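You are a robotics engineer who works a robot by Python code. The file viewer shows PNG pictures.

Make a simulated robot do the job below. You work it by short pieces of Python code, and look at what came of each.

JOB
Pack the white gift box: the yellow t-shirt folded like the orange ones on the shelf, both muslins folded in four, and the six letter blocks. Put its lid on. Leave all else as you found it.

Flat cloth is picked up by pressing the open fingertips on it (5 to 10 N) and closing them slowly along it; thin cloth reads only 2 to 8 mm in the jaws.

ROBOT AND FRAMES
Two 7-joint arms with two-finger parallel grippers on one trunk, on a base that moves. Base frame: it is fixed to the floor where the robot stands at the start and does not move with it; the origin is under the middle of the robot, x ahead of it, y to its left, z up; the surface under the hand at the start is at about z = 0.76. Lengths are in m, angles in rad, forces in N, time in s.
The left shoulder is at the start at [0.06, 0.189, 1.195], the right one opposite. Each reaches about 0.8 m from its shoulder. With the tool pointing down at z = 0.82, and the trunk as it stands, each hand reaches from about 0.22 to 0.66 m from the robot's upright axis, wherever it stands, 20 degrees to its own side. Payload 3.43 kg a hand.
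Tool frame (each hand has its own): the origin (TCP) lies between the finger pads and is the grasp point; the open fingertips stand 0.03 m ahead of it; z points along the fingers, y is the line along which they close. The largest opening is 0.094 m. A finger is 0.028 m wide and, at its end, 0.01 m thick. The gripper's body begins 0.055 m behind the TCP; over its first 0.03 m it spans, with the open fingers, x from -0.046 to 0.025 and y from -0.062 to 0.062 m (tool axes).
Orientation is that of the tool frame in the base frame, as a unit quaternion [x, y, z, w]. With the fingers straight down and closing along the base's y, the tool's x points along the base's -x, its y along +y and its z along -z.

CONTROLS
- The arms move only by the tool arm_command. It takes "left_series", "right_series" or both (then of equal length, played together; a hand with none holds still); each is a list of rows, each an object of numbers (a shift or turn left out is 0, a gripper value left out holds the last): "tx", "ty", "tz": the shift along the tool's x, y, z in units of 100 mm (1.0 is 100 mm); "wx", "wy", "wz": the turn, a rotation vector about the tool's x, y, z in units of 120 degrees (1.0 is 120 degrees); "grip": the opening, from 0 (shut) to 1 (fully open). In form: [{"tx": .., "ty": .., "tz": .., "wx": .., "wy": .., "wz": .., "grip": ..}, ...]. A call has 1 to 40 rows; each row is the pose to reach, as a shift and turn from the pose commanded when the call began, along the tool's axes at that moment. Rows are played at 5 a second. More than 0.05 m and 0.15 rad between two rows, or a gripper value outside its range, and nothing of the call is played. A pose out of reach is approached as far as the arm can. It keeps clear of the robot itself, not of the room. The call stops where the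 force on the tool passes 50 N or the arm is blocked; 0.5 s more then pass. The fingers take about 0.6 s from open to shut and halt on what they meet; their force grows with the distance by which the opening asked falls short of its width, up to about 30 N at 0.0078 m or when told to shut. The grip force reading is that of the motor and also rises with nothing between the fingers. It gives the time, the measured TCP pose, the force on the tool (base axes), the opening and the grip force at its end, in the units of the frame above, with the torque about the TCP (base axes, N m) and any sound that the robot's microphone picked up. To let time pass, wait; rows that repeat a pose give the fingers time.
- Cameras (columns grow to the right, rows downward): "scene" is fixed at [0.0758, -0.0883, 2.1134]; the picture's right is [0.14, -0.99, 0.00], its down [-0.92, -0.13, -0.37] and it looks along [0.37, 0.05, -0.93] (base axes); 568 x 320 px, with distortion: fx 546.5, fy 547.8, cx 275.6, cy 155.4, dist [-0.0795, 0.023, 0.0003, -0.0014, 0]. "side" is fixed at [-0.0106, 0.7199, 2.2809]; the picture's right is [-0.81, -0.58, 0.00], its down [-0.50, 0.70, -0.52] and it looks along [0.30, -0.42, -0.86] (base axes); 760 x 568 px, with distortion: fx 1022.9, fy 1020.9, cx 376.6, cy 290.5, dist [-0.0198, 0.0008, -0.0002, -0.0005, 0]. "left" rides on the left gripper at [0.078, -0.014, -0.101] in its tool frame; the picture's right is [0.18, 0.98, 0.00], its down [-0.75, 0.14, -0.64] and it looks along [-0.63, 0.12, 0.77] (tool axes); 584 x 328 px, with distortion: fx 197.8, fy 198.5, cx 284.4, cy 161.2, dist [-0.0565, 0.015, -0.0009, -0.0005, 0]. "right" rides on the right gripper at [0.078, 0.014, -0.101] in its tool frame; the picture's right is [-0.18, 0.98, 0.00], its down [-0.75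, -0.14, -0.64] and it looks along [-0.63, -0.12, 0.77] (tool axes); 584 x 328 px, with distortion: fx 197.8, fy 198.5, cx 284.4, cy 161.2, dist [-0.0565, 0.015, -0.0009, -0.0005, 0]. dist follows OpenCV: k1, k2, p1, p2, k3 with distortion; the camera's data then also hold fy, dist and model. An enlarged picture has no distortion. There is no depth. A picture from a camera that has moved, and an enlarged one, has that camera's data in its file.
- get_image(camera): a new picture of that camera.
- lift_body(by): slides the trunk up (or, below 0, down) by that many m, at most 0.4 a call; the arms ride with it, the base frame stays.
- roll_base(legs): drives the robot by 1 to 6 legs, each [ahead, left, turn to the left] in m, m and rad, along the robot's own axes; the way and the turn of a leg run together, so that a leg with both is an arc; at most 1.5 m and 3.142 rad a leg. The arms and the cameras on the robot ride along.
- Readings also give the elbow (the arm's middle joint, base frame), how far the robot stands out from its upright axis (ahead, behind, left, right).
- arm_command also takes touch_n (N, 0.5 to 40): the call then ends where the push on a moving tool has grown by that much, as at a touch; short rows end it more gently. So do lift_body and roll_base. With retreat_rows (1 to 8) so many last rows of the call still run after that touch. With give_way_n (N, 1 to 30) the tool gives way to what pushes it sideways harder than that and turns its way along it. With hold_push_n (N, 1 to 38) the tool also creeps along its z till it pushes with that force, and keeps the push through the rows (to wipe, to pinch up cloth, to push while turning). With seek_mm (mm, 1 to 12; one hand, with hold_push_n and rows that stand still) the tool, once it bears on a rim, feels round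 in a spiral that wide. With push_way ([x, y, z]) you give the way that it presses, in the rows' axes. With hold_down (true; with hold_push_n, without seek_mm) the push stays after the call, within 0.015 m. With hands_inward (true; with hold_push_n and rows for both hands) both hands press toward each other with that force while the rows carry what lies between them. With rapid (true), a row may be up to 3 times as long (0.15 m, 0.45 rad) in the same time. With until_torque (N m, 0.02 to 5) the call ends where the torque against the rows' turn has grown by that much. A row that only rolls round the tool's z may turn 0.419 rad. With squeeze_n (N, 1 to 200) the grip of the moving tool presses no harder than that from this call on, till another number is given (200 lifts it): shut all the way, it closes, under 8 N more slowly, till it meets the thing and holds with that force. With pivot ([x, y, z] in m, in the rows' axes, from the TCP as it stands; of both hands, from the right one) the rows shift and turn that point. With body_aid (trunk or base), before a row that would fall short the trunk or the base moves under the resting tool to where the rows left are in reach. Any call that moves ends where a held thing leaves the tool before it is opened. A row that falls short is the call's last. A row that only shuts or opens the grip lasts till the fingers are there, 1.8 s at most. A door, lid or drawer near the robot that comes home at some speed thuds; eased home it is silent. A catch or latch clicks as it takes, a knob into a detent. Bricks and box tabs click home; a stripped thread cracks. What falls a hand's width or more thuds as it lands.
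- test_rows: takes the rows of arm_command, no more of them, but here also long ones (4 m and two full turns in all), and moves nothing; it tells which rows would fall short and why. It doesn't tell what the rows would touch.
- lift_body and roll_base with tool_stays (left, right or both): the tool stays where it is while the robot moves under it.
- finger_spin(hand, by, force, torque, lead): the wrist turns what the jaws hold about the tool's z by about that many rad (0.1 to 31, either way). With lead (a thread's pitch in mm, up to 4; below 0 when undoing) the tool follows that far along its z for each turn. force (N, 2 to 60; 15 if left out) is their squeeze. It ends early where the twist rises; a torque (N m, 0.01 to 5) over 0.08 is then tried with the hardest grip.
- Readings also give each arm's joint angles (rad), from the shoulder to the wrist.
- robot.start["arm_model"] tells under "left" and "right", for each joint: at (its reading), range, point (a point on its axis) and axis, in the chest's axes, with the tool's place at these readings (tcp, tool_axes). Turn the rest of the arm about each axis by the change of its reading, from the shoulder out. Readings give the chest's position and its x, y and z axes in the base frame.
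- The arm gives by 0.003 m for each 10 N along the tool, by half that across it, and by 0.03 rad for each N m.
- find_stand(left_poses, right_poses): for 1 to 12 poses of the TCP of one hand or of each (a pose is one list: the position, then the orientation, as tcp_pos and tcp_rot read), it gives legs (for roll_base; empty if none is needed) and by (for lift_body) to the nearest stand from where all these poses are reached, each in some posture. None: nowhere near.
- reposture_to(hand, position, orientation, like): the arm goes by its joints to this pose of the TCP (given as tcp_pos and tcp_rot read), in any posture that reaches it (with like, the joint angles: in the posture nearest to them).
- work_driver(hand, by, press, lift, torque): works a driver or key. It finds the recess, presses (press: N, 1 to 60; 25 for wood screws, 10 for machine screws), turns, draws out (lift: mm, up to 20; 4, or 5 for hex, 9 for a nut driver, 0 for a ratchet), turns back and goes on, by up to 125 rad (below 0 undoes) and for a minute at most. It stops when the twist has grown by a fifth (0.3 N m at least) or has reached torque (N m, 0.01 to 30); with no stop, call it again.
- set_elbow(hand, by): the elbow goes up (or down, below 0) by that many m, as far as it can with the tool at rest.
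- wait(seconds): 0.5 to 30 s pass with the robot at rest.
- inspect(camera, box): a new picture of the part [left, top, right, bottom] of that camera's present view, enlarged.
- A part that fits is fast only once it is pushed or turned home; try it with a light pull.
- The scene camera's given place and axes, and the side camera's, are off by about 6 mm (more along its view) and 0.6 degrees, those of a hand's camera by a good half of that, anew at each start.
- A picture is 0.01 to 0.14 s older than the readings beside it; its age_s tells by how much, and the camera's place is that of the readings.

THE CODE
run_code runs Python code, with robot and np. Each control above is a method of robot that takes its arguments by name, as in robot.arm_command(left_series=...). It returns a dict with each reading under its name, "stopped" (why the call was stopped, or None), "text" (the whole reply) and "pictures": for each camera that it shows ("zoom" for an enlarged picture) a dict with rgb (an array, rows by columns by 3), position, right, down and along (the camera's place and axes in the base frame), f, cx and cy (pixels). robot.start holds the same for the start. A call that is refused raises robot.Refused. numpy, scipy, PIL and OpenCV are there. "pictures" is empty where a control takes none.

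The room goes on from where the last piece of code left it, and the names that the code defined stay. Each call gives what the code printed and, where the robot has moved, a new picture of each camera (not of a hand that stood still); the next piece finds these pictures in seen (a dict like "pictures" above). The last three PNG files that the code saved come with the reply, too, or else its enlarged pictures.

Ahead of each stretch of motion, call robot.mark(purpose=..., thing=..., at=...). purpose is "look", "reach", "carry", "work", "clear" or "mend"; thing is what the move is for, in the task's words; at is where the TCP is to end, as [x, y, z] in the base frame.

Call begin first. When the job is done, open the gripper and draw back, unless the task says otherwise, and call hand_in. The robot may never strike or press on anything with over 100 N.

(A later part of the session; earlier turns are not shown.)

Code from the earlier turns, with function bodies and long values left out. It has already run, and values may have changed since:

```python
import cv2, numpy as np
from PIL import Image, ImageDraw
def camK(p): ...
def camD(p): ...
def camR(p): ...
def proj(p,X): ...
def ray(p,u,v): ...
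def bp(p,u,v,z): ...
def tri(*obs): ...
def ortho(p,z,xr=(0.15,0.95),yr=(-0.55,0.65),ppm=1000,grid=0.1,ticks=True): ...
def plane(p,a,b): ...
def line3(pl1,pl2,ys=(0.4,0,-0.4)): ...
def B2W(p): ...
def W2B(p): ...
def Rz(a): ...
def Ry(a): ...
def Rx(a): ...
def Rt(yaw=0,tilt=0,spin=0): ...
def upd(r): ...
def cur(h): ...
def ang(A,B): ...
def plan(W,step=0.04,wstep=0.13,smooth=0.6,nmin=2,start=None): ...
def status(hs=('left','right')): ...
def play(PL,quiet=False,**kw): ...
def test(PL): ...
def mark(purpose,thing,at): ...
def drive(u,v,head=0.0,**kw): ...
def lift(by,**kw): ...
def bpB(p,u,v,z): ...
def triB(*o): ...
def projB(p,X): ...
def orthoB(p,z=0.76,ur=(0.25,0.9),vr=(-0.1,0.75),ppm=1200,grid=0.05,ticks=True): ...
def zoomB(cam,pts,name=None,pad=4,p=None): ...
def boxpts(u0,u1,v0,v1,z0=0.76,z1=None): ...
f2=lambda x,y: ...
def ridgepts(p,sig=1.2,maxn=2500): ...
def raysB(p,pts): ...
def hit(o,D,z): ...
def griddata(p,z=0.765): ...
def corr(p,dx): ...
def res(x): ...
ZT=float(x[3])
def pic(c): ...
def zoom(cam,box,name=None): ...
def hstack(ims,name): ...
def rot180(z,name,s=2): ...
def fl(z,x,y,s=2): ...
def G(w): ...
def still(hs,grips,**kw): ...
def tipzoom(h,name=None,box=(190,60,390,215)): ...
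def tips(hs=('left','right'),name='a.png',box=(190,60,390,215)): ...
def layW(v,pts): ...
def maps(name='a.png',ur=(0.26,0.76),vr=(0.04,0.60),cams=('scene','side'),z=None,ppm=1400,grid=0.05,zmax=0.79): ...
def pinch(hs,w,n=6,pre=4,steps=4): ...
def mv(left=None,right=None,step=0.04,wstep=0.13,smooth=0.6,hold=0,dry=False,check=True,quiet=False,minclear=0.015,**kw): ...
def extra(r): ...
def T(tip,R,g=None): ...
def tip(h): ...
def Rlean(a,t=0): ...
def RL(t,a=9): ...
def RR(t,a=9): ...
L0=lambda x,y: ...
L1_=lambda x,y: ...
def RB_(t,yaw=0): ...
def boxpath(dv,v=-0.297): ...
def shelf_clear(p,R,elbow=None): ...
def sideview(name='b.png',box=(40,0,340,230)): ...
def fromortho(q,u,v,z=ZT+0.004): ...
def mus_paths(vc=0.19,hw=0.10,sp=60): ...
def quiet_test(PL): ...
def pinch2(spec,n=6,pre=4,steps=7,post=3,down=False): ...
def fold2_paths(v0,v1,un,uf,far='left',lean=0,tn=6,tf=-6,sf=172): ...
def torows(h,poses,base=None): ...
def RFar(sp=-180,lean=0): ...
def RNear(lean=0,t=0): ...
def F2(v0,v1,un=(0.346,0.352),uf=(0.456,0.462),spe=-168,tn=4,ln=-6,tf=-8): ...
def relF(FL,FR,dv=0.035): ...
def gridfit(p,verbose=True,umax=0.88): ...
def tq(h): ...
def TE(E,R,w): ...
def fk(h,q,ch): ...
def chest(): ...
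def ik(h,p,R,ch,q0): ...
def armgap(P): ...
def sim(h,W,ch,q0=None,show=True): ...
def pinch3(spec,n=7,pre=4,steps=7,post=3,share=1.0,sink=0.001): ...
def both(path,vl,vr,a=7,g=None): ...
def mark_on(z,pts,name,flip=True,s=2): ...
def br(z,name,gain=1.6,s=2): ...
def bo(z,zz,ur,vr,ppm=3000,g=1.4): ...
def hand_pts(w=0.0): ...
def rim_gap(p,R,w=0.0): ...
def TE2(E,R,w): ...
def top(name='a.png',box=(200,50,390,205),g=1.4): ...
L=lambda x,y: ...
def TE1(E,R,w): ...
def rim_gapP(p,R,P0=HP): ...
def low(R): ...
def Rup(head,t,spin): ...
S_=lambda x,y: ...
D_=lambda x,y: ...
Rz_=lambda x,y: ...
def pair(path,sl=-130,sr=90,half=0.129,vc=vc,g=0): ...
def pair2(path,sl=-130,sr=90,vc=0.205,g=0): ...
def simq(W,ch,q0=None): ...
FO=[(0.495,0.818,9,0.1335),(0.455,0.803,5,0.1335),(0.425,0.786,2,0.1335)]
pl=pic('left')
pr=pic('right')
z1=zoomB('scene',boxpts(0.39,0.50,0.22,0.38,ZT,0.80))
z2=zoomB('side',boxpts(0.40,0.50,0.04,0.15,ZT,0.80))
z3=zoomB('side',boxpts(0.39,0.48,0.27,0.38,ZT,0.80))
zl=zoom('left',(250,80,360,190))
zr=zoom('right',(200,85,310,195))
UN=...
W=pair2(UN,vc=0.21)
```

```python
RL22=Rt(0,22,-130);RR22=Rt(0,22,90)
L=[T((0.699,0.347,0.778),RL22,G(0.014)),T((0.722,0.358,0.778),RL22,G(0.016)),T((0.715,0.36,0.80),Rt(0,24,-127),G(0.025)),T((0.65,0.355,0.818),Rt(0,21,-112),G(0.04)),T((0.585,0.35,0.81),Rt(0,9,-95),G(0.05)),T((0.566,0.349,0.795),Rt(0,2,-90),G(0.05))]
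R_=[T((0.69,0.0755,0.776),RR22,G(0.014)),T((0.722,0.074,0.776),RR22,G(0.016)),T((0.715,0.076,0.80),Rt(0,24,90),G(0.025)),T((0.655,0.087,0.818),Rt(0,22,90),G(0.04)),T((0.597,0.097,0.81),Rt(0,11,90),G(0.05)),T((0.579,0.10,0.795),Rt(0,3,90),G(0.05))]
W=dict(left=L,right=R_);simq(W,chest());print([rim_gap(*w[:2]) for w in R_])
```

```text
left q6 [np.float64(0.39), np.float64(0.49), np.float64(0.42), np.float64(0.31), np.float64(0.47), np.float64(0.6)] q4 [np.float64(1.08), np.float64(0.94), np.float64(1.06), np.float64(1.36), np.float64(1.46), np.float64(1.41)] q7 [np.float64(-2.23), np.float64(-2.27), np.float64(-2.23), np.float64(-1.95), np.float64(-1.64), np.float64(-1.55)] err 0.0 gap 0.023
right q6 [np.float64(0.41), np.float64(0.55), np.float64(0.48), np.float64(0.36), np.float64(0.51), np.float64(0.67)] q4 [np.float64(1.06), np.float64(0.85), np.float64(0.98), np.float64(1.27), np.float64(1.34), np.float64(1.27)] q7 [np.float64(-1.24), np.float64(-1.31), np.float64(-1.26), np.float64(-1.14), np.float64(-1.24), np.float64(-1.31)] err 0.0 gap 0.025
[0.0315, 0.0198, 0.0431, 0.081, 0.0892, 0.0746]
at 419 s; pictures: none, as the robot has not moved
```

```python
L[1]=T((0.718,0.357,0.778),RL22,G(0.016));L[2]=T((0.708,0.359,0.80),Rt(0,25,-127),G(0.025))
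R_[1]=T((0.716,0.074,0.776),RR22,G(0.016));R_[2]=T((0.706,0.076,0.80),Rt(0,25,90),G(0.025))
W=dict(left=L,right=R_);simq(W,chest())
mark('reach','peach muslin',(0.572,0.225,0.80))
mv(**W,step=0.02,smooth=0.4)
print(tip('left'),tip('right'))
o=maps('a.png',ur=(0.36,0.76),vr=(0.0,0.42),ppm=1600,zmax=0.80)
pl=pic('left');pr=pic('right')
hstack([bo(pl,ZT+0.002,(0.40,0.74),(0.22,0.42),2200,1.1),bo(pr,ZT+0.002,(0.40,0.74),(0.02,0.22),2200,1.1)],'b.png')
```

```text
left q6 [np.float64(0.39), np.float64(0.47), np.float64(0.35), np.float64(0.31), np.float64(0.47), np.float64(0.6)] q4 [np.float64(1.08), np.float64(0.97), np.float64(1.12), np.float64(1.36), np.float64(1.46), np.float64(1.41)] q7 [np.float64(-2.23), np.float64(-2.27), np.float64(-2.22), np.float64(-1.95), np.float64(-1.64), np.float64(-1.55)] err 0.0 gap 0.029
right q6 [np.float64(0.41), np.float64(0.52), np.float64(0.41), np.float64(0.36), np.float64(0.51), np.float64(0.67)] q4 [np.float64(1.06), np.float64(0.9), np.float64(1.05), np.float64(1.27), np.float64(1.34), np.float64(1.27)] q7 [np.float64(-1.24), np.float64(-1.3), np.float64(-1.22), np.float64(-1.14), np.float64(-1.24), np.float64(-1.31)] err 0.0 gap 0.033
 shelf gap {'left': 0.037, 'right': 0.038}
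 test(12 rows): every row is in reach
 extra: {'stops so far': 1}
 left: p [0.5645 0.3488 0.824 ] z [ 0.03 -0.   -1.  ] y [1.   0.   0.03] w 0.0497 gf 0.0 F [0.  0.6 0.6] elb [0.367 0.351 1.228] q [-0.014, 0.841, 0.262, 1.405, -0.002, 0.597, -1.548]
 right: p [0.576  0.1001 0.824 ] z [ 0.06  0.   -1.  ] y [-1.   -0.   -0.06] w 0.0497 gf 0.1 F [-0.1 -0.5 -0.2] elb [0.365 0.049 1.213] q [-0.253, 0.913, 0.232, 1.286, -0.021, 0.649, -1.309]
 t 422.3 chest [0.033 0.169 1.082] stopped None
[0.56547778 0.34873877 0.79401739] [0.57775238 0.10017685 0.79405306]
at 422 s; pictures: scene, right, left, side, a.png, b.png
```

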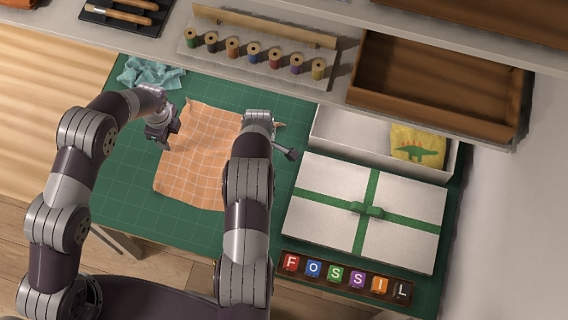

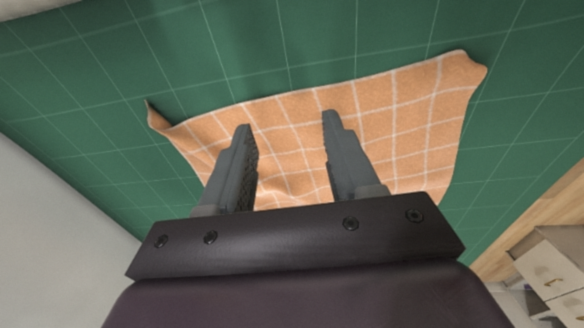

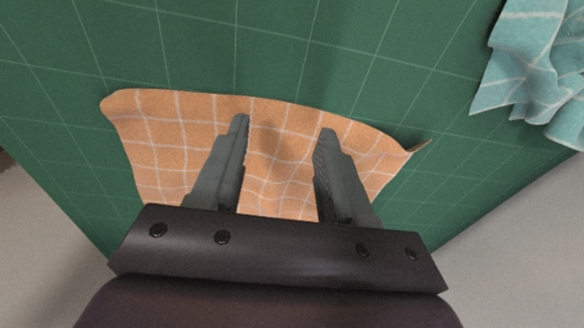

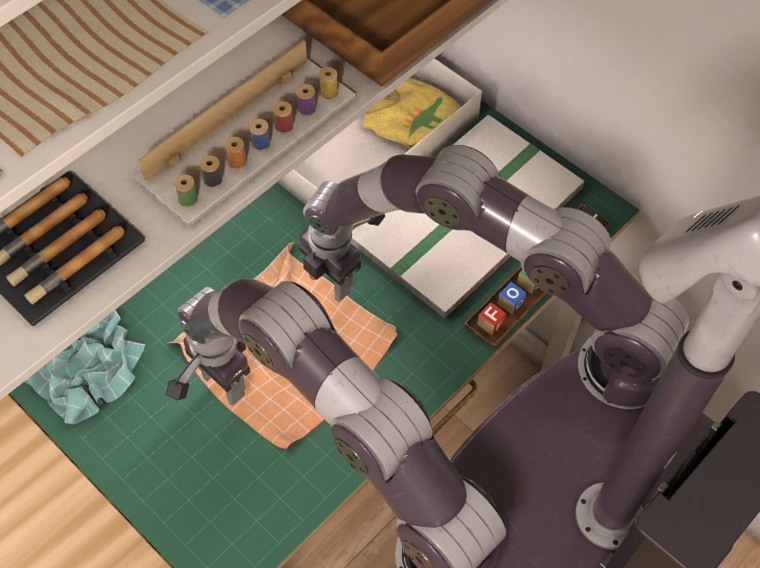

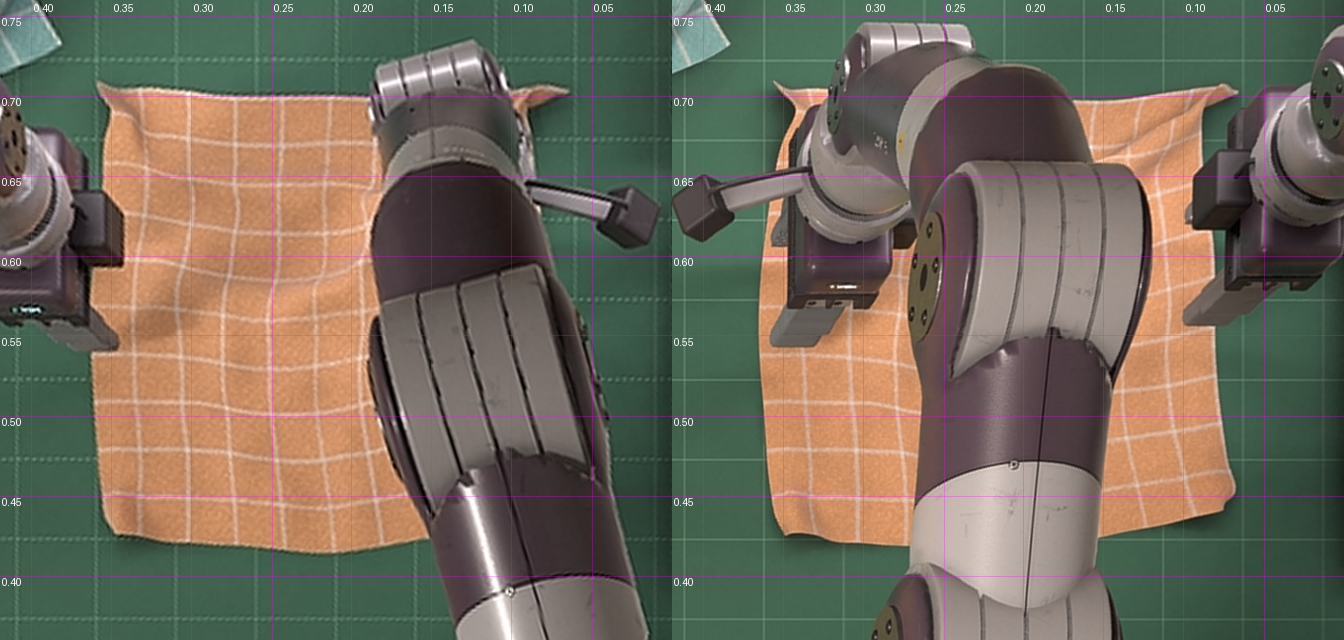

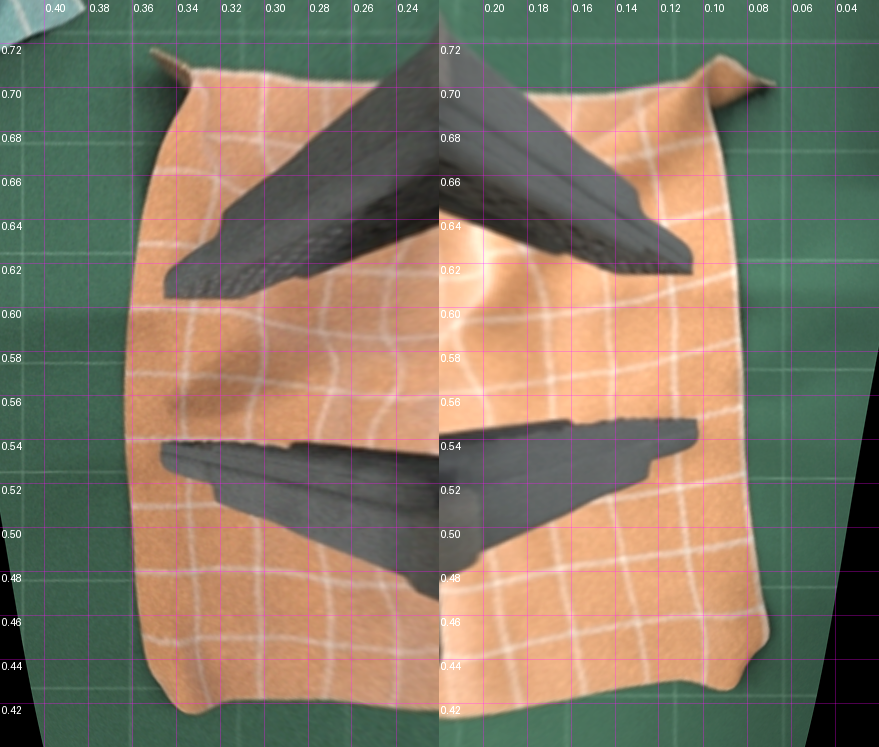

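```python
w=0.046
mv(left=[T((0.566,0.346,0.768),Rt(0,0,-90),G(w))],right=[T((0.579,0.104,0.768),Rt(0,0,90),G(w))],step=0.02,quiet=True)
pinch2({'left':(w,None),'right':(w,None)},n=6)
tips()
```

```text
shelf gap {'left': 0.058, 'right': 0.052}
 test(3 rows): every row is in reach
 extra: {'stops so far': 1}
 extra: {'left_mean force': [0.62, 0.51, 5.0], 'right_mean force': [-0.23, -0.62, 4.76], 'stops so far': 1}
 left: p [0.5673 0.3457 0.7926] z [ 0.  0. -1.] y [1.   0.01 0.  ] w 0.0022 gf 25.1 F [1.5 1.5 4.8] elb [0.381 0.35  1.199] q [-0.021, 0.948, 0.257, 1.319, -0.005, 0.616, -1.536]
 right: p [0.5812 0.1038 0.7916] z [-0.   -0.01 -1.  ] y [-1.  0.  0.] w 0.0019 gf 30.2 F [-0.2 -0.9  6.1] elb [0.379 0.053 1.176] q [-0.255, 1.056, 0.201, 1.154, -0.007, 0.733, -1.314]
 t 426.7 chest [0.032 0.169 1.082] stopped None
 tips {'left': array([0.5673, 0.3458, 0.7626]), 'right': array([0.5811, 0.1036, 0.7616])}
at 427 s; pictures: scene, right, left, side, a.png
```

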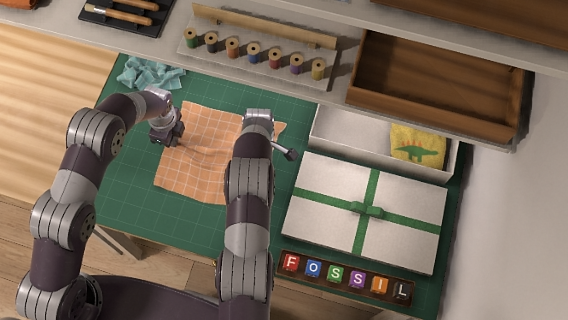

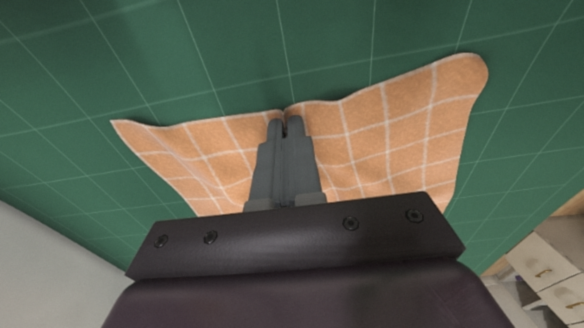

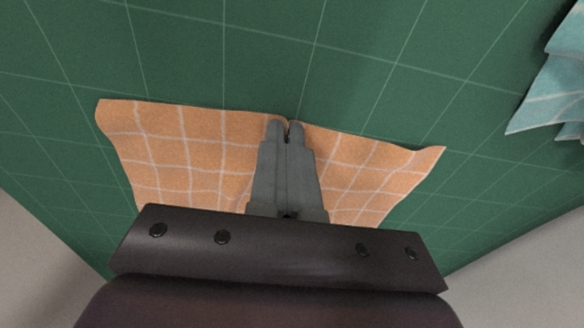

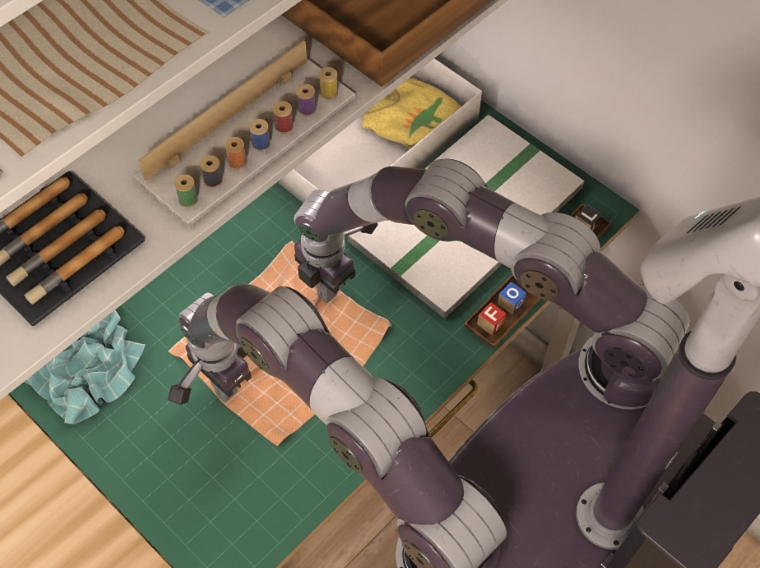

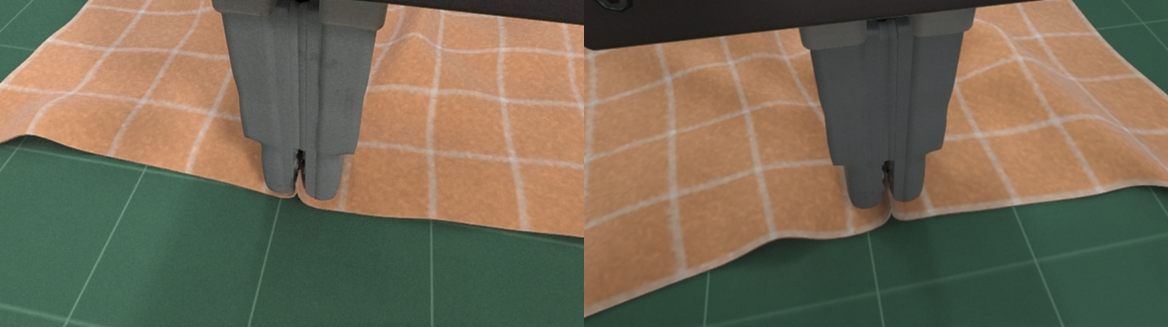

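```python
def pair3(path,vc,g=0,du=0.0):
    "path: (u,z,tilt,half[,g])"
    f=lambda w,s,sp:T((w[0]-s*du,vc+s*w[3],w[1]),Rt(0,w[2],sp),w[4] if len(w)>4 else g)
    return dict(left=[f(w,1,-90) for w in path],right=[f(w,-1,90) for w in path])
UP=[(0.573,0.80,7,0.123),(0.563,0.85,16,0.125),(0.54,0.90,19,0.126),(0.49,0.925,14,0.126),(0.42,0.925,8,0.126),(0.365,0.915,3,0.126)]
W=pair3(UP,0.225);simq(W,chest())
mark('work','peach muslin',(0.365,0.225,0.945))
mv(**W,step=0.025)
o=maps('a.png',ur=(0.28,0.56),vr=(0.0,0.42),ppm=1600,zmax=0.92)
tips(name='b.png',box=(170,40,410,215))
```

```text
left q6 [np.float64(0.49), np.float64(0.29), np.float64(0.27), np.float64(0.39), np.float64(0.43), np.float64(0.44)] q4 [np.float64(1.44), np.float64(1.66), np.float64(1.81), np.float64(1.93), np.float64(2.1), np.float64(2.23)] q7 [np.float64(-1.55), np.float64(-1.54), np.float64(-1.54), np.float64(-1.54), np.float64(-1.54), np.float64(-1.55)] err 0.0 gap 0.06
right q6 [np.float64(0.55), np.float64(0.36), np.float64(0.35), np.float64(0.46), np.float64(0.49), np.float64(0.49)] q4 [np.float64(1.35), np.float64(1.56), np.float64(1.7), np.float64(1.83), np.float64(1.99), np.float64(2.11)] q7 [np.float64(-1.26), np.float64(-1.09), np.float64(-1.0), np.float64(-1.08), np.float64(-1.1), np.float64(-1.11)] err 0.0 gap 0.06
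 shelf gap {'left': 0.062, 'right': 0.06}
 test(14 rows): every row is in reach
 extra: {'stops so far': 1}
 left: p [0.3614 0.3515 0.9437] z [ 0.06  0.   -1.  ] y [1.   0.   0.06] w 0.0022 gf 25.4 F [0.2 0.5 0.6] elb [0.191 0.355 1.371] q [-0.019, 0.019, 0.407, 2.225, -0.009, 0.436, -1.538]
 right: p [0.3612 0.0978 0.9424] z [ 0.05  0.01 -1.  ] y [-1.    0.   -0.05] w 0.0019 gf 29.8 F [-0.1 -0.6 -0.4] elb [0.197 0.028 1.364] q [-0.426, 0.082, 0.41, 2.119, -0.037, 0.478, -1.117]
 t 429.9 chest [0.031 0.169 1.082] stopped None
at 431 s; pictures: scene, right, left, side, a.png, b.png
```

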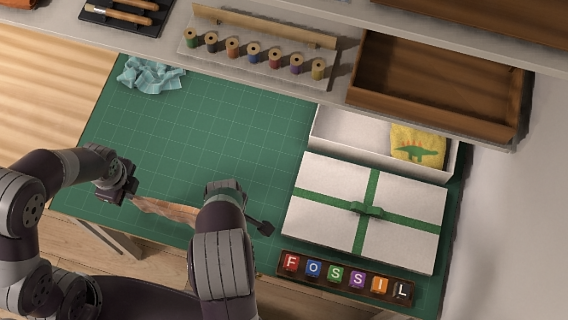

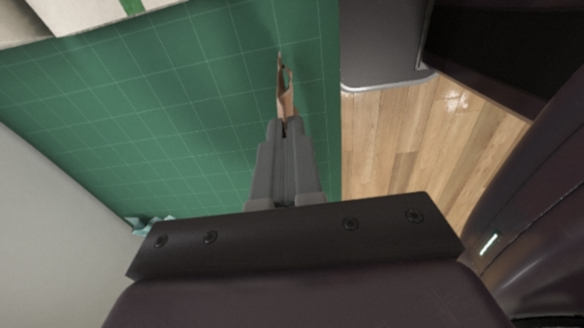

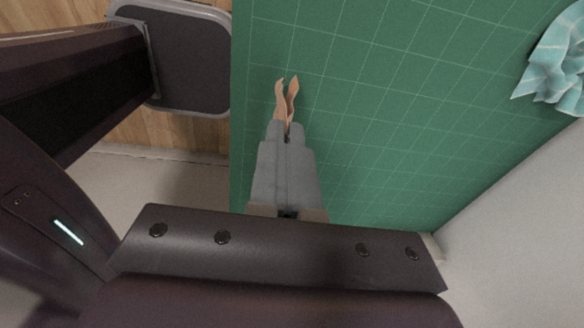

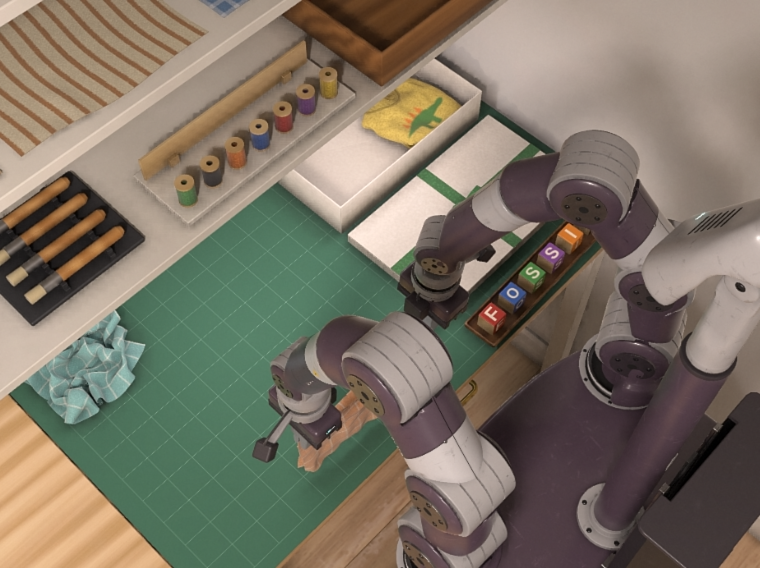

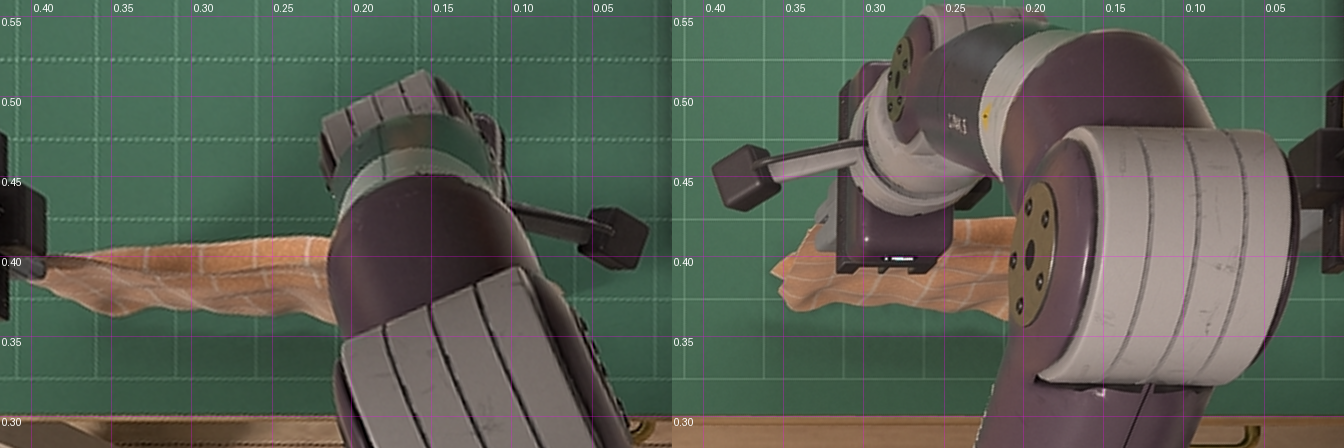

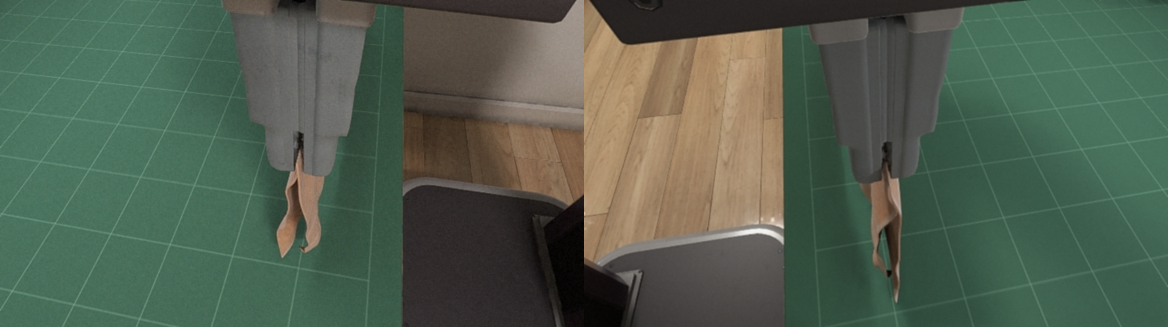

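```python
DN=[(0.385,0.888,0,0.126),(0.425,0.86,-4,0.126),(0.465,0.825,-10,0.126),(0.495,0.795,-14,0.126),(0.508,0.776,-16,0.126)]
W=pair3(DN,0.225);simq(W,chest())
mark('work','peach muslin',(0.516,0.225,0.805))
mv(**W,step=0.02)
o=maps('a.png',ur=(0.30,0.58),vr=(0.0,0.42),ppm=1700,zmax=0.80)
pl=pic('left');pr=pic('right')
hstack([Image.fromarray(x['rgb'][::-1,::-1]).resize((876,492),Image.LANCZOS) for x in(pl,pr)],'b.png')
```

```text
left q6 [np.float64(0.46), np.float64(0.55), np.float64(0.72), np.float64(0.86), np.float64(0.93)] q4 [np.float64(2.09), np.float64(1.89), np.float64(1.63), np.float64(1.41), np.float64(1.29)] q7 [np.float64(-1.55), np.float64(-1.56), np.float64(-1.56), np.float64(-1.56), np.float64(-1.56)] err 0.0 gap 0.057
right q6 [np.float64(0.51), np.float64(0.6), np.float64(0.77), np.float64(0.91), np.float64(0.94)] q4 [np.float64(1.99), np.float64(1.79), np.float64(1.54), np.float64(1.32), np.float64(1.46)] q7 [np.float64(-1.19), np.float64(-1.28), np.float64(-1.35), np.float64(-1.37), np.float64(-1.39)] err 0.0012 gap 0.059
 shelf gap {'left': 0.063, 'right': 0.063}
 test(12 rows): every row is in reach
 extra: {'stops so far': 1}
 left: p [0.5167 0.3503 0.8033] z [-0.28  0.   -0.96] y [ 0.96 -0.   -0.28] w 0.0022 gf 24.9 F [0.2 0.9 0.6] elb [0.382 0.353 1.197] q [-0.01, 0.96, 0.246, 1.293, 0.0, 0.925, -1.557]
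 right: p [0.516  0.0997 0.8039] z [-0.28 -0.01 -0.96] y [-0.96 -0.    0.28] w 0.0019 gf 30.0 F [-0.2 -0.8  0. ] elb [0.375 0.052 1.187] q [-0.253, 1.011, 0.216, 1.213, 0.073, 0.974, -1.377]
 t 433.8 chest [0.032 0.169 1.082] stopped None
at 434 s; pictures: scene, right, left, side, a.png, b.png
```

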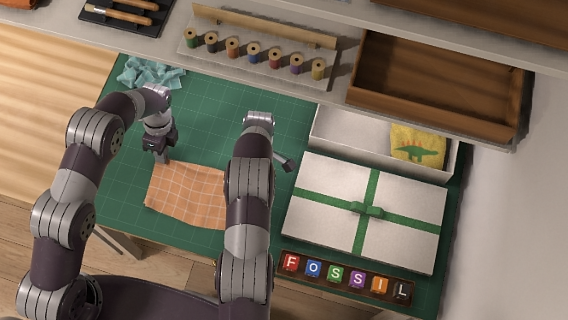

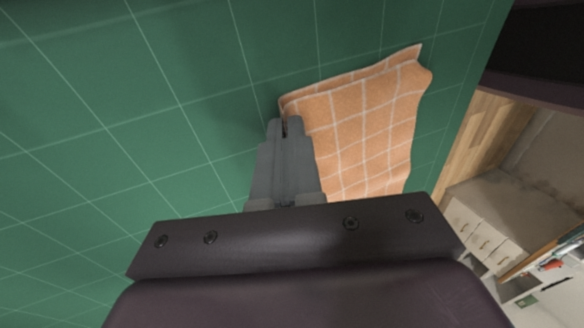

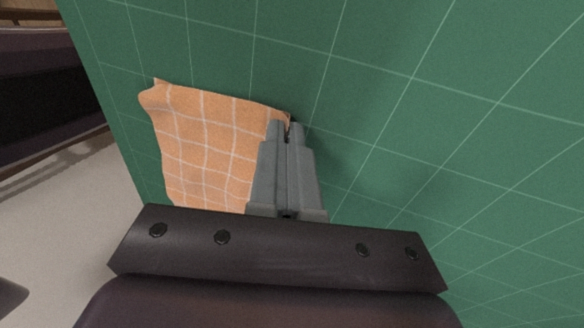

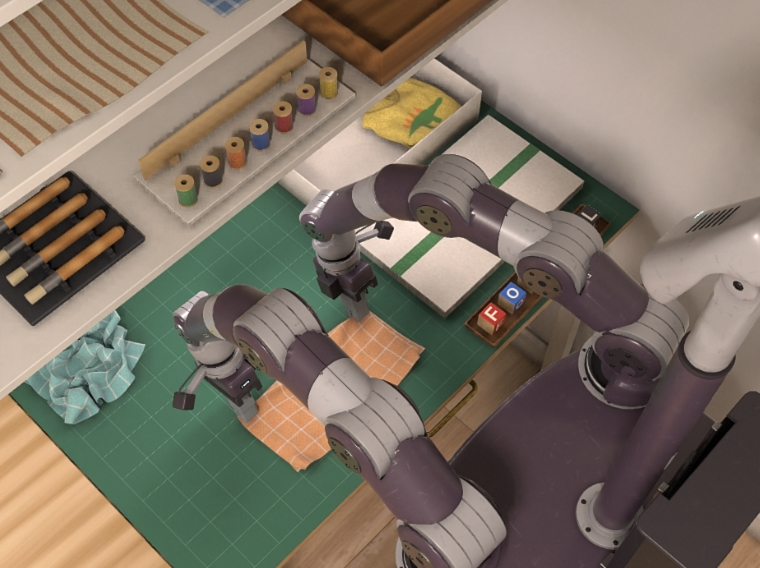

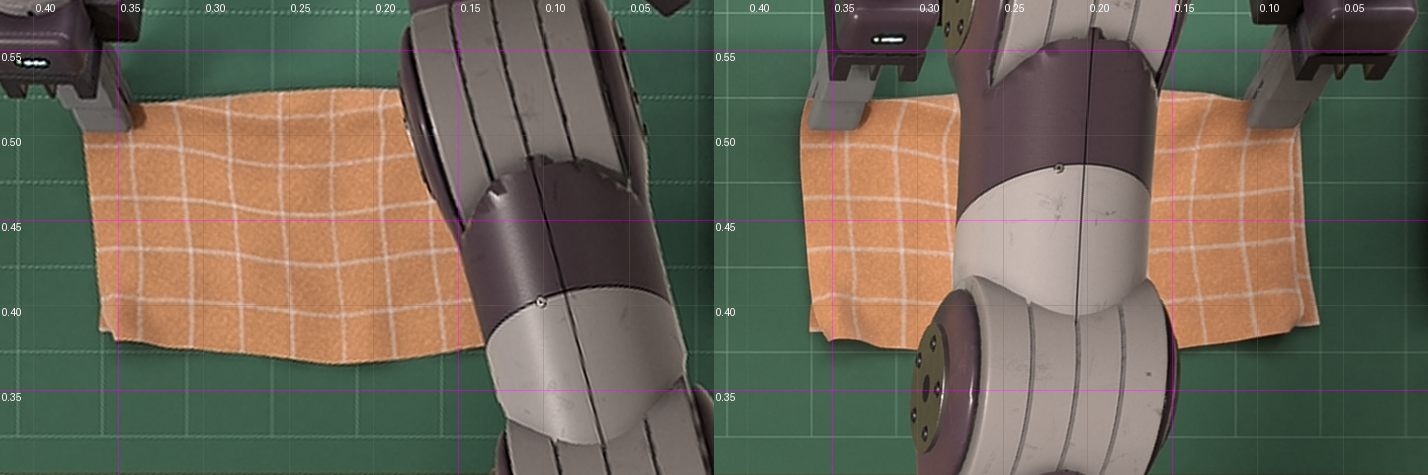

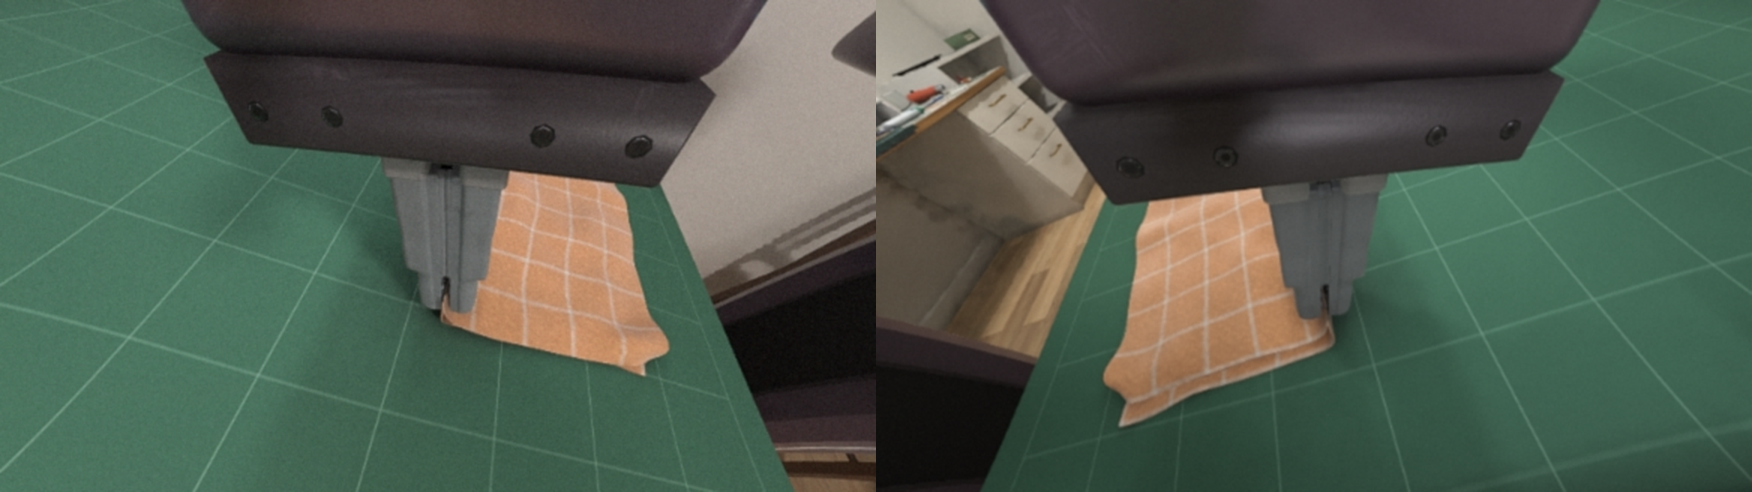

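```python
UP=[(0.505,0.81,-5,0.126),(0.50,0.86,6,0.126),(0.51,0.90,14,0.126),(0.525,0.912,18,0.126)]
W=pair3(UP,0.225);simq(W,chest())
c=chest();ch=(c[0],c[1],1.012,c[3])
DN=[(0.525,0.912,18,0.126),(0.50,0.888,16,0.126),(0.462,0.86,13,0.126),(0.425,0.825,10,0.126),(0.397,0.795,7,0.126),(0.385,0.776,5,0.126)]
W2=pair3(DN,0.225);simq(W2,ch)
# second stage
S=dict(left=[T((0.497,0.222,0.80),Rt(0,-7,-170)),T((0.497,0.222,0.765),Rt(0,-7,-172)),T((0.497,0.222,0.765),Rt(0,-5,-178))],right=[T((0.385,0.222,0.80),Rt(0,0,0)),T((0.385,0.222,0.765),Rt(0,0,0)),T((0.385,0.222,0.765),Rt(0,4,0))])
for h in S: sim(h,S[h],ch)
```

```text
left q6 [np.float64(0.66), np.float64(0.45), np.float64(0.36), np.float64(0.31)] q4 [np.float64(1.53), np.float64(1.75), np.float64(1.84), np.float64(1.84)] q7 [np.float64(-1.56), np.float64(-1.55), np.float64(-1.54), np.float64(-1.54)] err 0.0 gap 0.07
right q6 [np.float64(0.71), np.float64(0.5), np.float64(0.42), np.float64(0.38)] q4 [np.float64(1.45), np.float64(1.67), np.float64(1.75), np.float64(1.75)] q7 [np.float64(-1.33), np.float64(-1.22), np.float64(-1.09), np.float64(-1.02)] err 0.0 gap 0.07
left q6 [np.float64(0.51), np.float64(0.45), np.float64(0.38), np.float64(0.29), np.float64(0.21), np.float64(0.18)] q4 [np.float64(1.84), np.float64(1.92), np.float64(2.02), np.float64(2.1), np.float64(2.14), np.float64(2.14)] q7 [np.float64(-1.55), np.float64(-1.54), np.float64(-1.54), np.float64(-1.54), np.float64(-1.54), np.float64(-1.54)] err 0.0 gap 0.084
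right q6 [np.float64(0.57), np.float64(0.51), np.float64(0.45), np.float64(0.35), np.float64(0.29), np.float64(0.25)] q4 [np.float64(1.75), np.float64(1.82), np.float64(1.92), np.float64(2.0), np.float64(2.04), np.float64(2.04)] q7 [np.float64(-1.12), np.float64(-1.09), np.float64(-1.06), np.float64(-1.01), np.float64(-1.01), np.float64(-1.03)] err 0.0 gap 0.084
   left [0.497 0.222 0.8  ] q [-0.3   0.67  0.24  1.48  0.05  0.87 -2.7 ] err 0.000 0.0 arm 0.076 hand 0.075 wrist [0.526 0.222 1.033]
   left [0.497 0.222 0.765] q [-0.3   0.73  0.27  1.46  0.05  0.8  -2.74] err 0.000 0.0 arm 0.097 hand 0.098 wrist [0.526 0.222 0.998]
   left [0.497 0.222 0.765] q [-0.3   0.7   0.29  1.49  0.04  0.74 -2.83] err 0.000 0.0 arm 0.102 hand 0.103 wrist [0.518 0.222 0.999]
   right [0.385 0.222 0.8  ] q [-0.69  0.45  0.34  1.78  0.    0.58  0.69] err 0.000 0.0 arm 0.205 hand 0.204 wrist [0.385 0.222 1.035]
   right [0.385 0.222 0.765] q [-0.69  0.52  0.38  1.76  0.    0.49  0.69] err 0.000 0.0 arm 0.216 hand 0.215 wrist [0.385 0.222 1.   ]
   right [0.385 0.222 0.765] q [-0.72  0.48  0.41  1.79 -0.11  0.41  0.82] err 0.000 0.0 arm 0.232 hand 0.231 wrist [0.369 0.222 0.999]
at 434 s; pictures: none, as the robot has not moved
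```

```python
mark('work','peach muslin',(0.383,0.225,0.806))
mv(**W,step=0.025,quiet=True)
lift(-0.07,tool_stays='both')
W2=pair3(DN[1:],0.225)
mv(**W2,step=0.02)
o=maps('a.png',ur=(0.30,0.58),vr=(0.0,0.42),ppm=1700,zmax=0.80)
pl=pic('left');pr=pic('right')
hstack([Image.fromarray(x['rgb'][::-1,::-1]).resize((876,492),Image.LANCZOS) for x in(pl,pr)],'b.png')
```

```text
shelf gap {'left': 0.064, 'right': 0.064}
 test(7 rows): every row is in reach
 extra: {'stops so far': 1}
 extra: {'stops so far': 1}
 shelf gap {'left': 0.091, 'right': 0.091}
 test(11 rows): every row is in reach
 extra: {'stops so far': 1}
 left: p [0.3828 0.3505 0.8048] z [ 0.1 -0.  -1. ] y [ 1.  -0.   0.1] w 0.0022 gf 25.2 F [0.1 0.5 0.3] elb [0.254 0.353 1.26 ] q [-0.019, 0.171, 0.613, 2.082, -0.007, 0.182, -1.541]
 right: p [0.3832 0.0982 0.8057] z [ 0.08 -0.   -1.  ] y [-1.   -0.   -0.08] w 0.0019 gf 29.6 F [-0.2 -0.6 -0.1] elb [0.254 0.051 1.255] q [-0.412, 0.267, 0.527, 2.016, -0.136, 0.255, -1.038]
 t 440.5 chest [0.031 0.169 1.015] stopped None
at 440 s; pictures: scene, right, left, side, a.png, b.png
```

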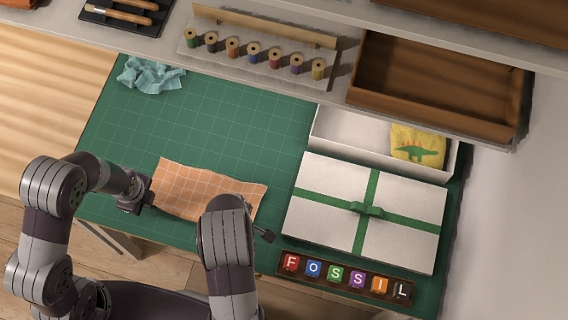

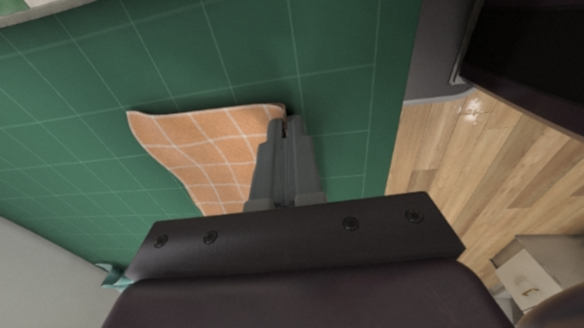

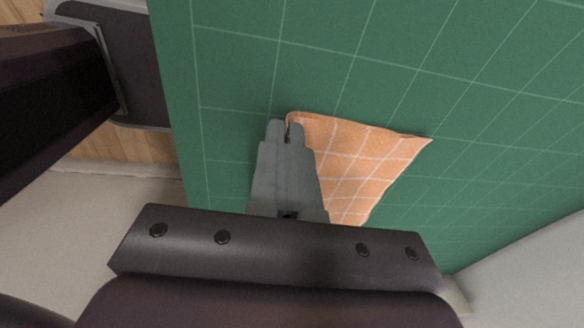

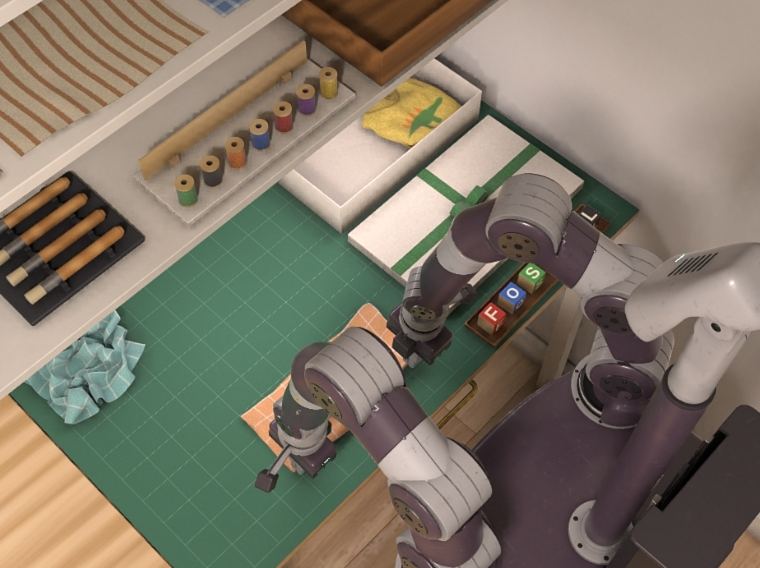

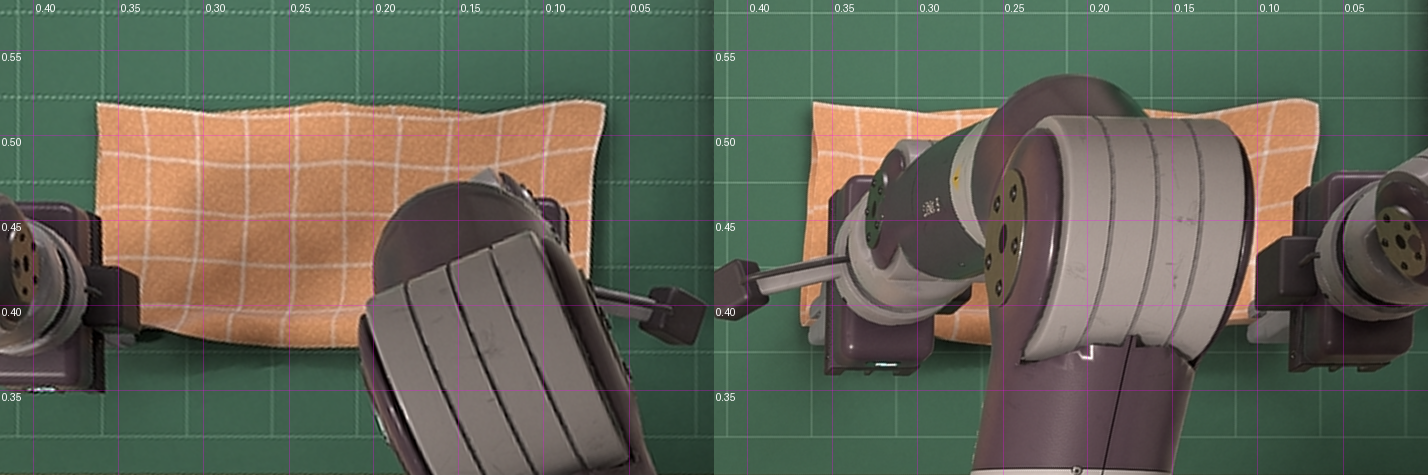

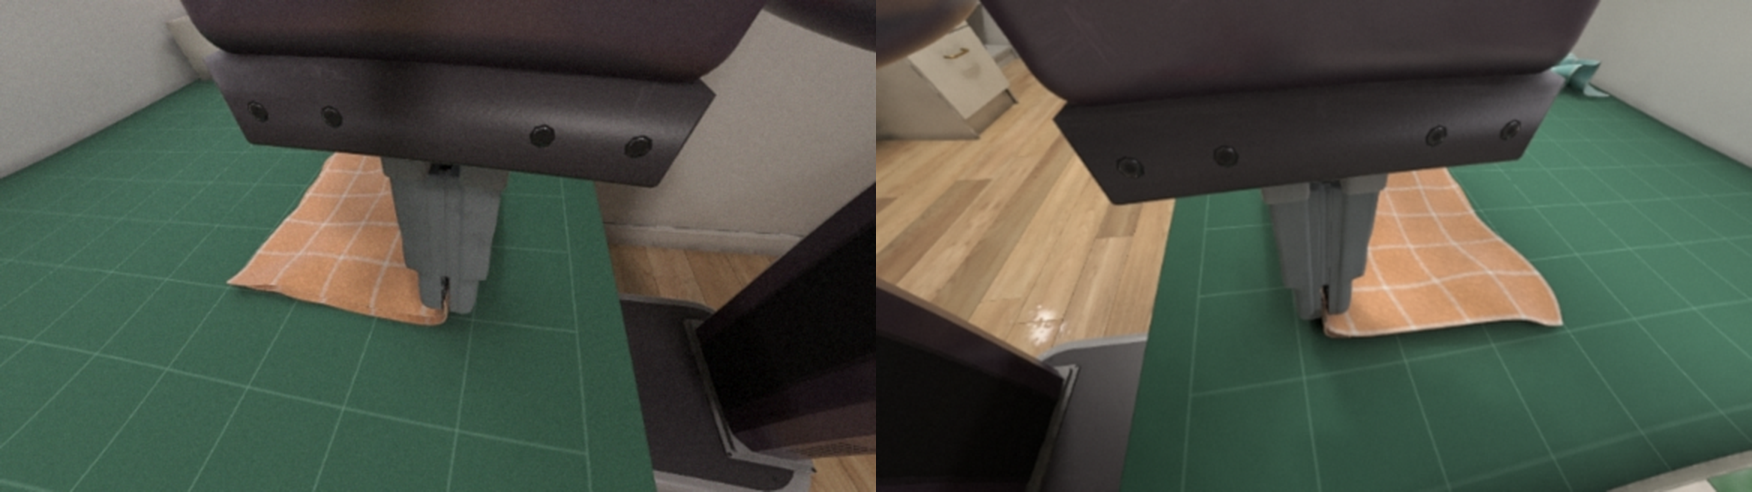

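```python
w=0.046
RLn=Rt(0,5,-90);RRn=Rt(0,5,90)
L=[T((0.378,0.3505,0.773),RLn,G(0.014)),T((0.356,0.3505,0.773),RLn,G(0.016)),T((0.362,0.35,0.80),Rt(0,3,-98),G(0.025)),T((0.44,0.32,0.82),Rt(0,-2,-130),G(0.04)),T((0.505,0.255,0.81),Rt(0,-6,-165),G(w)),T((0.512,0.219,0.79),Rt(0,-7,-178),G(w))]
R_=[T((0.378,0.098,0.773),RRn,G(0.014)),T((0.356,0.098,0.773),RRn,G(0.016)),T((0.36,0.10,0.80),Rt(0,4,82),G(0.025)),T((0.375,0.125,0.815),Rt(0,3,50),G(0.04)),T((0.392,0.18,0.805),Rt(0,3,15),G(w)),T((0.402,0.219,0.785),Rt(0,3,0),G(w))]
W=dict(left=L,right=R_);simq(W,chest())
mv(**W,step=0.025,wstep=0.14,smooth=0.4,dry=True)
```

```text
left q6 [np.float64(0.17), np.float64(0.13), np.float64(0.28), np.float64(0.62), np.float64(0.87), np.float64(0.89)] q4 [np.float64(2.09), np.float64(2.16), np.float64(2.15), np.float64(1.82), np.float64(1.46), np.float64(1.37)] q7 [np.float64(-1.54), np.float64(-1.53), np.float64(-1.68), np.float64(-2.17), np.float64(-2.67), np.float64(-2.84)] err 0.0 gap 0.066
right q6 [np.float64(0.23), np.float64(0.19), np.float64(0.31), np.float64(0.43), np.float64(0.49), np.float64(0.51)] q4 [np.float64(2.03), np.float64(2.08), np.float64(2.09), np.float64(2.0), np.float64(1.83), np.float64(1.7)] q7 [np.float64(-1.01), np.float64(-0.93), np.float64(-0.9), np.float64(-0.33), np.float64(0.39), np.float64(0.73)] err 0.0 gap 0.204
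 shelf gap {'left': 0.067, 'right': 0.204}
 test(14 rows): every row is in reach
at 440 s; pictures: scene, side
```

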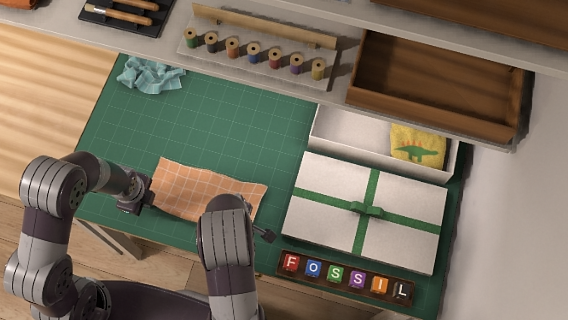

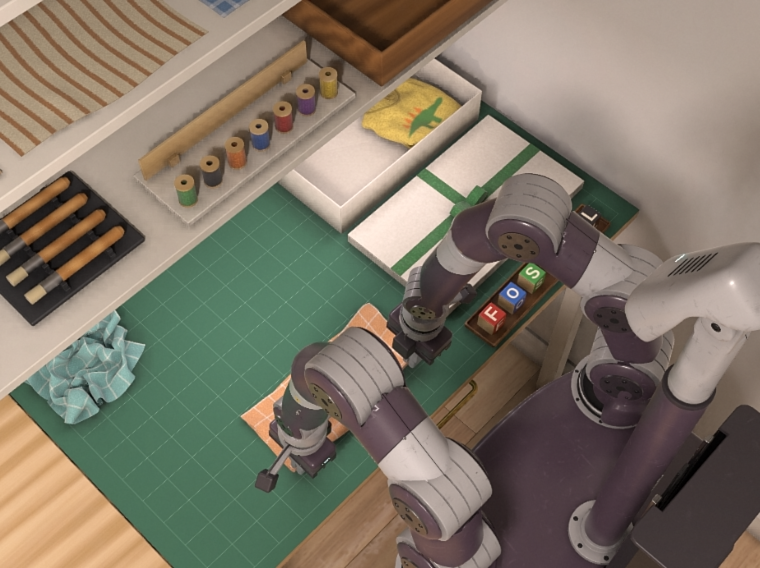

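```python
from scipy.spatial import cKDTree
def armpts(h,q,ch,p,R,w=0.03):
    P,_,_=fk(h,q,ch);pts=[];rad=[]
    for (a,b,ra,rb) in((P[5],P[4],0.04,0.04),(P[4],P[3],0.04,0.055),(P[3],P[2],0.055,0.055)):
        for t in np.linspace(0,1,14): pts.append(a*(1-t)+b*t);rad.append(ra*(1-t)+rb*t)
    H=p+hand_pts(w)@R.T
    return np.r_[np.array(pts),H],np.r_[rad,np.zeros(len(H))]
def armarm(W,ch=None,w=0.03):
    ch=ch or chest();o={h:sim(h,W[h],ch,show=False) for h in W};out=[]
    for i in range(len(W['left'])):
        A,ra=armpts('left',o['left'][i][0],ch,*W['left'][i][:2],w);B,rb=armpts('right',o['right'][i][0],ch,*W['right'][i][:2],w)
        D=np.linalg.norm(A[:,None]-B[None],axis=2)-ra[:,None]-rb[None];k=np.unravel_index(D.argmin(),D.shape)
        out.append((round(float(D.min()),3),'arm' if k[0]<42 else 'hand','arm' if k[1]<42 else 'hand'))
    return out
print(armarm(W))
print(armarm(dict(left=[T((0.505,0.219,0.765),Rt(0,-7,-178))]*2,right=[T((0.402,0.219,0.765),Rt(0,3,0)),T((0.386,0.219,0.765),Rt(0,3,0))])))
```

```text
[(0.16, 'hand', 'hand'), (0.16, 'hand', 'hand'), (0.156, 'hand', 'hand'), (0.108, 'hand', 'hand'), (0.05, 'hand', 'hand'), (0.021, 'arm', 'arm')]
[(0.018, 'arm', 'arm'), (0.02, 'arm', 'arm')]
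at 440 s; pictures: none, as the robot has not moved
```

```python
L[-1]=T((0.512,0.219,0.785),Rt(0,-8,-178),G(w));R_[-1]=T((0.402,0.219,0.782),Rt(0,4,0),G(w))
W=dict(left=L,right=R_)
mark('reach','peach muslin',(0.45,0.219,0.80))
mv(**W,step=0.025,wstep=0.14,smooth=0.4)
pl=pic('left');pr=pic('right')
hstack([bo(pl,ZT+0.002,(0.42,0.56),(0.04,0.40),2400,1.1),bo(pr,ZT+0.002,(0.33,0.47),(0.04,0.40),2400,1.1)],'a.png')
zl=zoom('left',(200,40,380,170));br(zl,'b.png',1.1)
```

```text
shelf gap {'left': 0.067, 'right': 0.208}
 test(14 rows): every row is in reach
 extra: {'stops so far': 1}
 left: p [0.5171 0.219  0.8138] z [-0.14 -0.   -0.99] y [ 0.04 -1.   -0.  ] w 0.047 gf 0.1 F [-0.   0.8  0.8] elb [0.34  0.281 1.187] q [-0.29, 0.74, 0.278, 1.349, 0.052, 0.913, -2.841]
 right: p [0.4001 0.2193 0.8116] z [ 0.07  0.   -1.  ] y [0. 1. 0.] w 0.047 gf 0.2 F [-0.5 -1.  -0.1] elb [0.254 0.114 1.232] q [-0.688, 0.431, 0.464, 1.712, -0.096, 0.478, 0.768]
 t 443.7 chest [0.032 0.169 1.015] stopped None
at 444 s; pictures: scene, right, left, side, a.png, b.png
```

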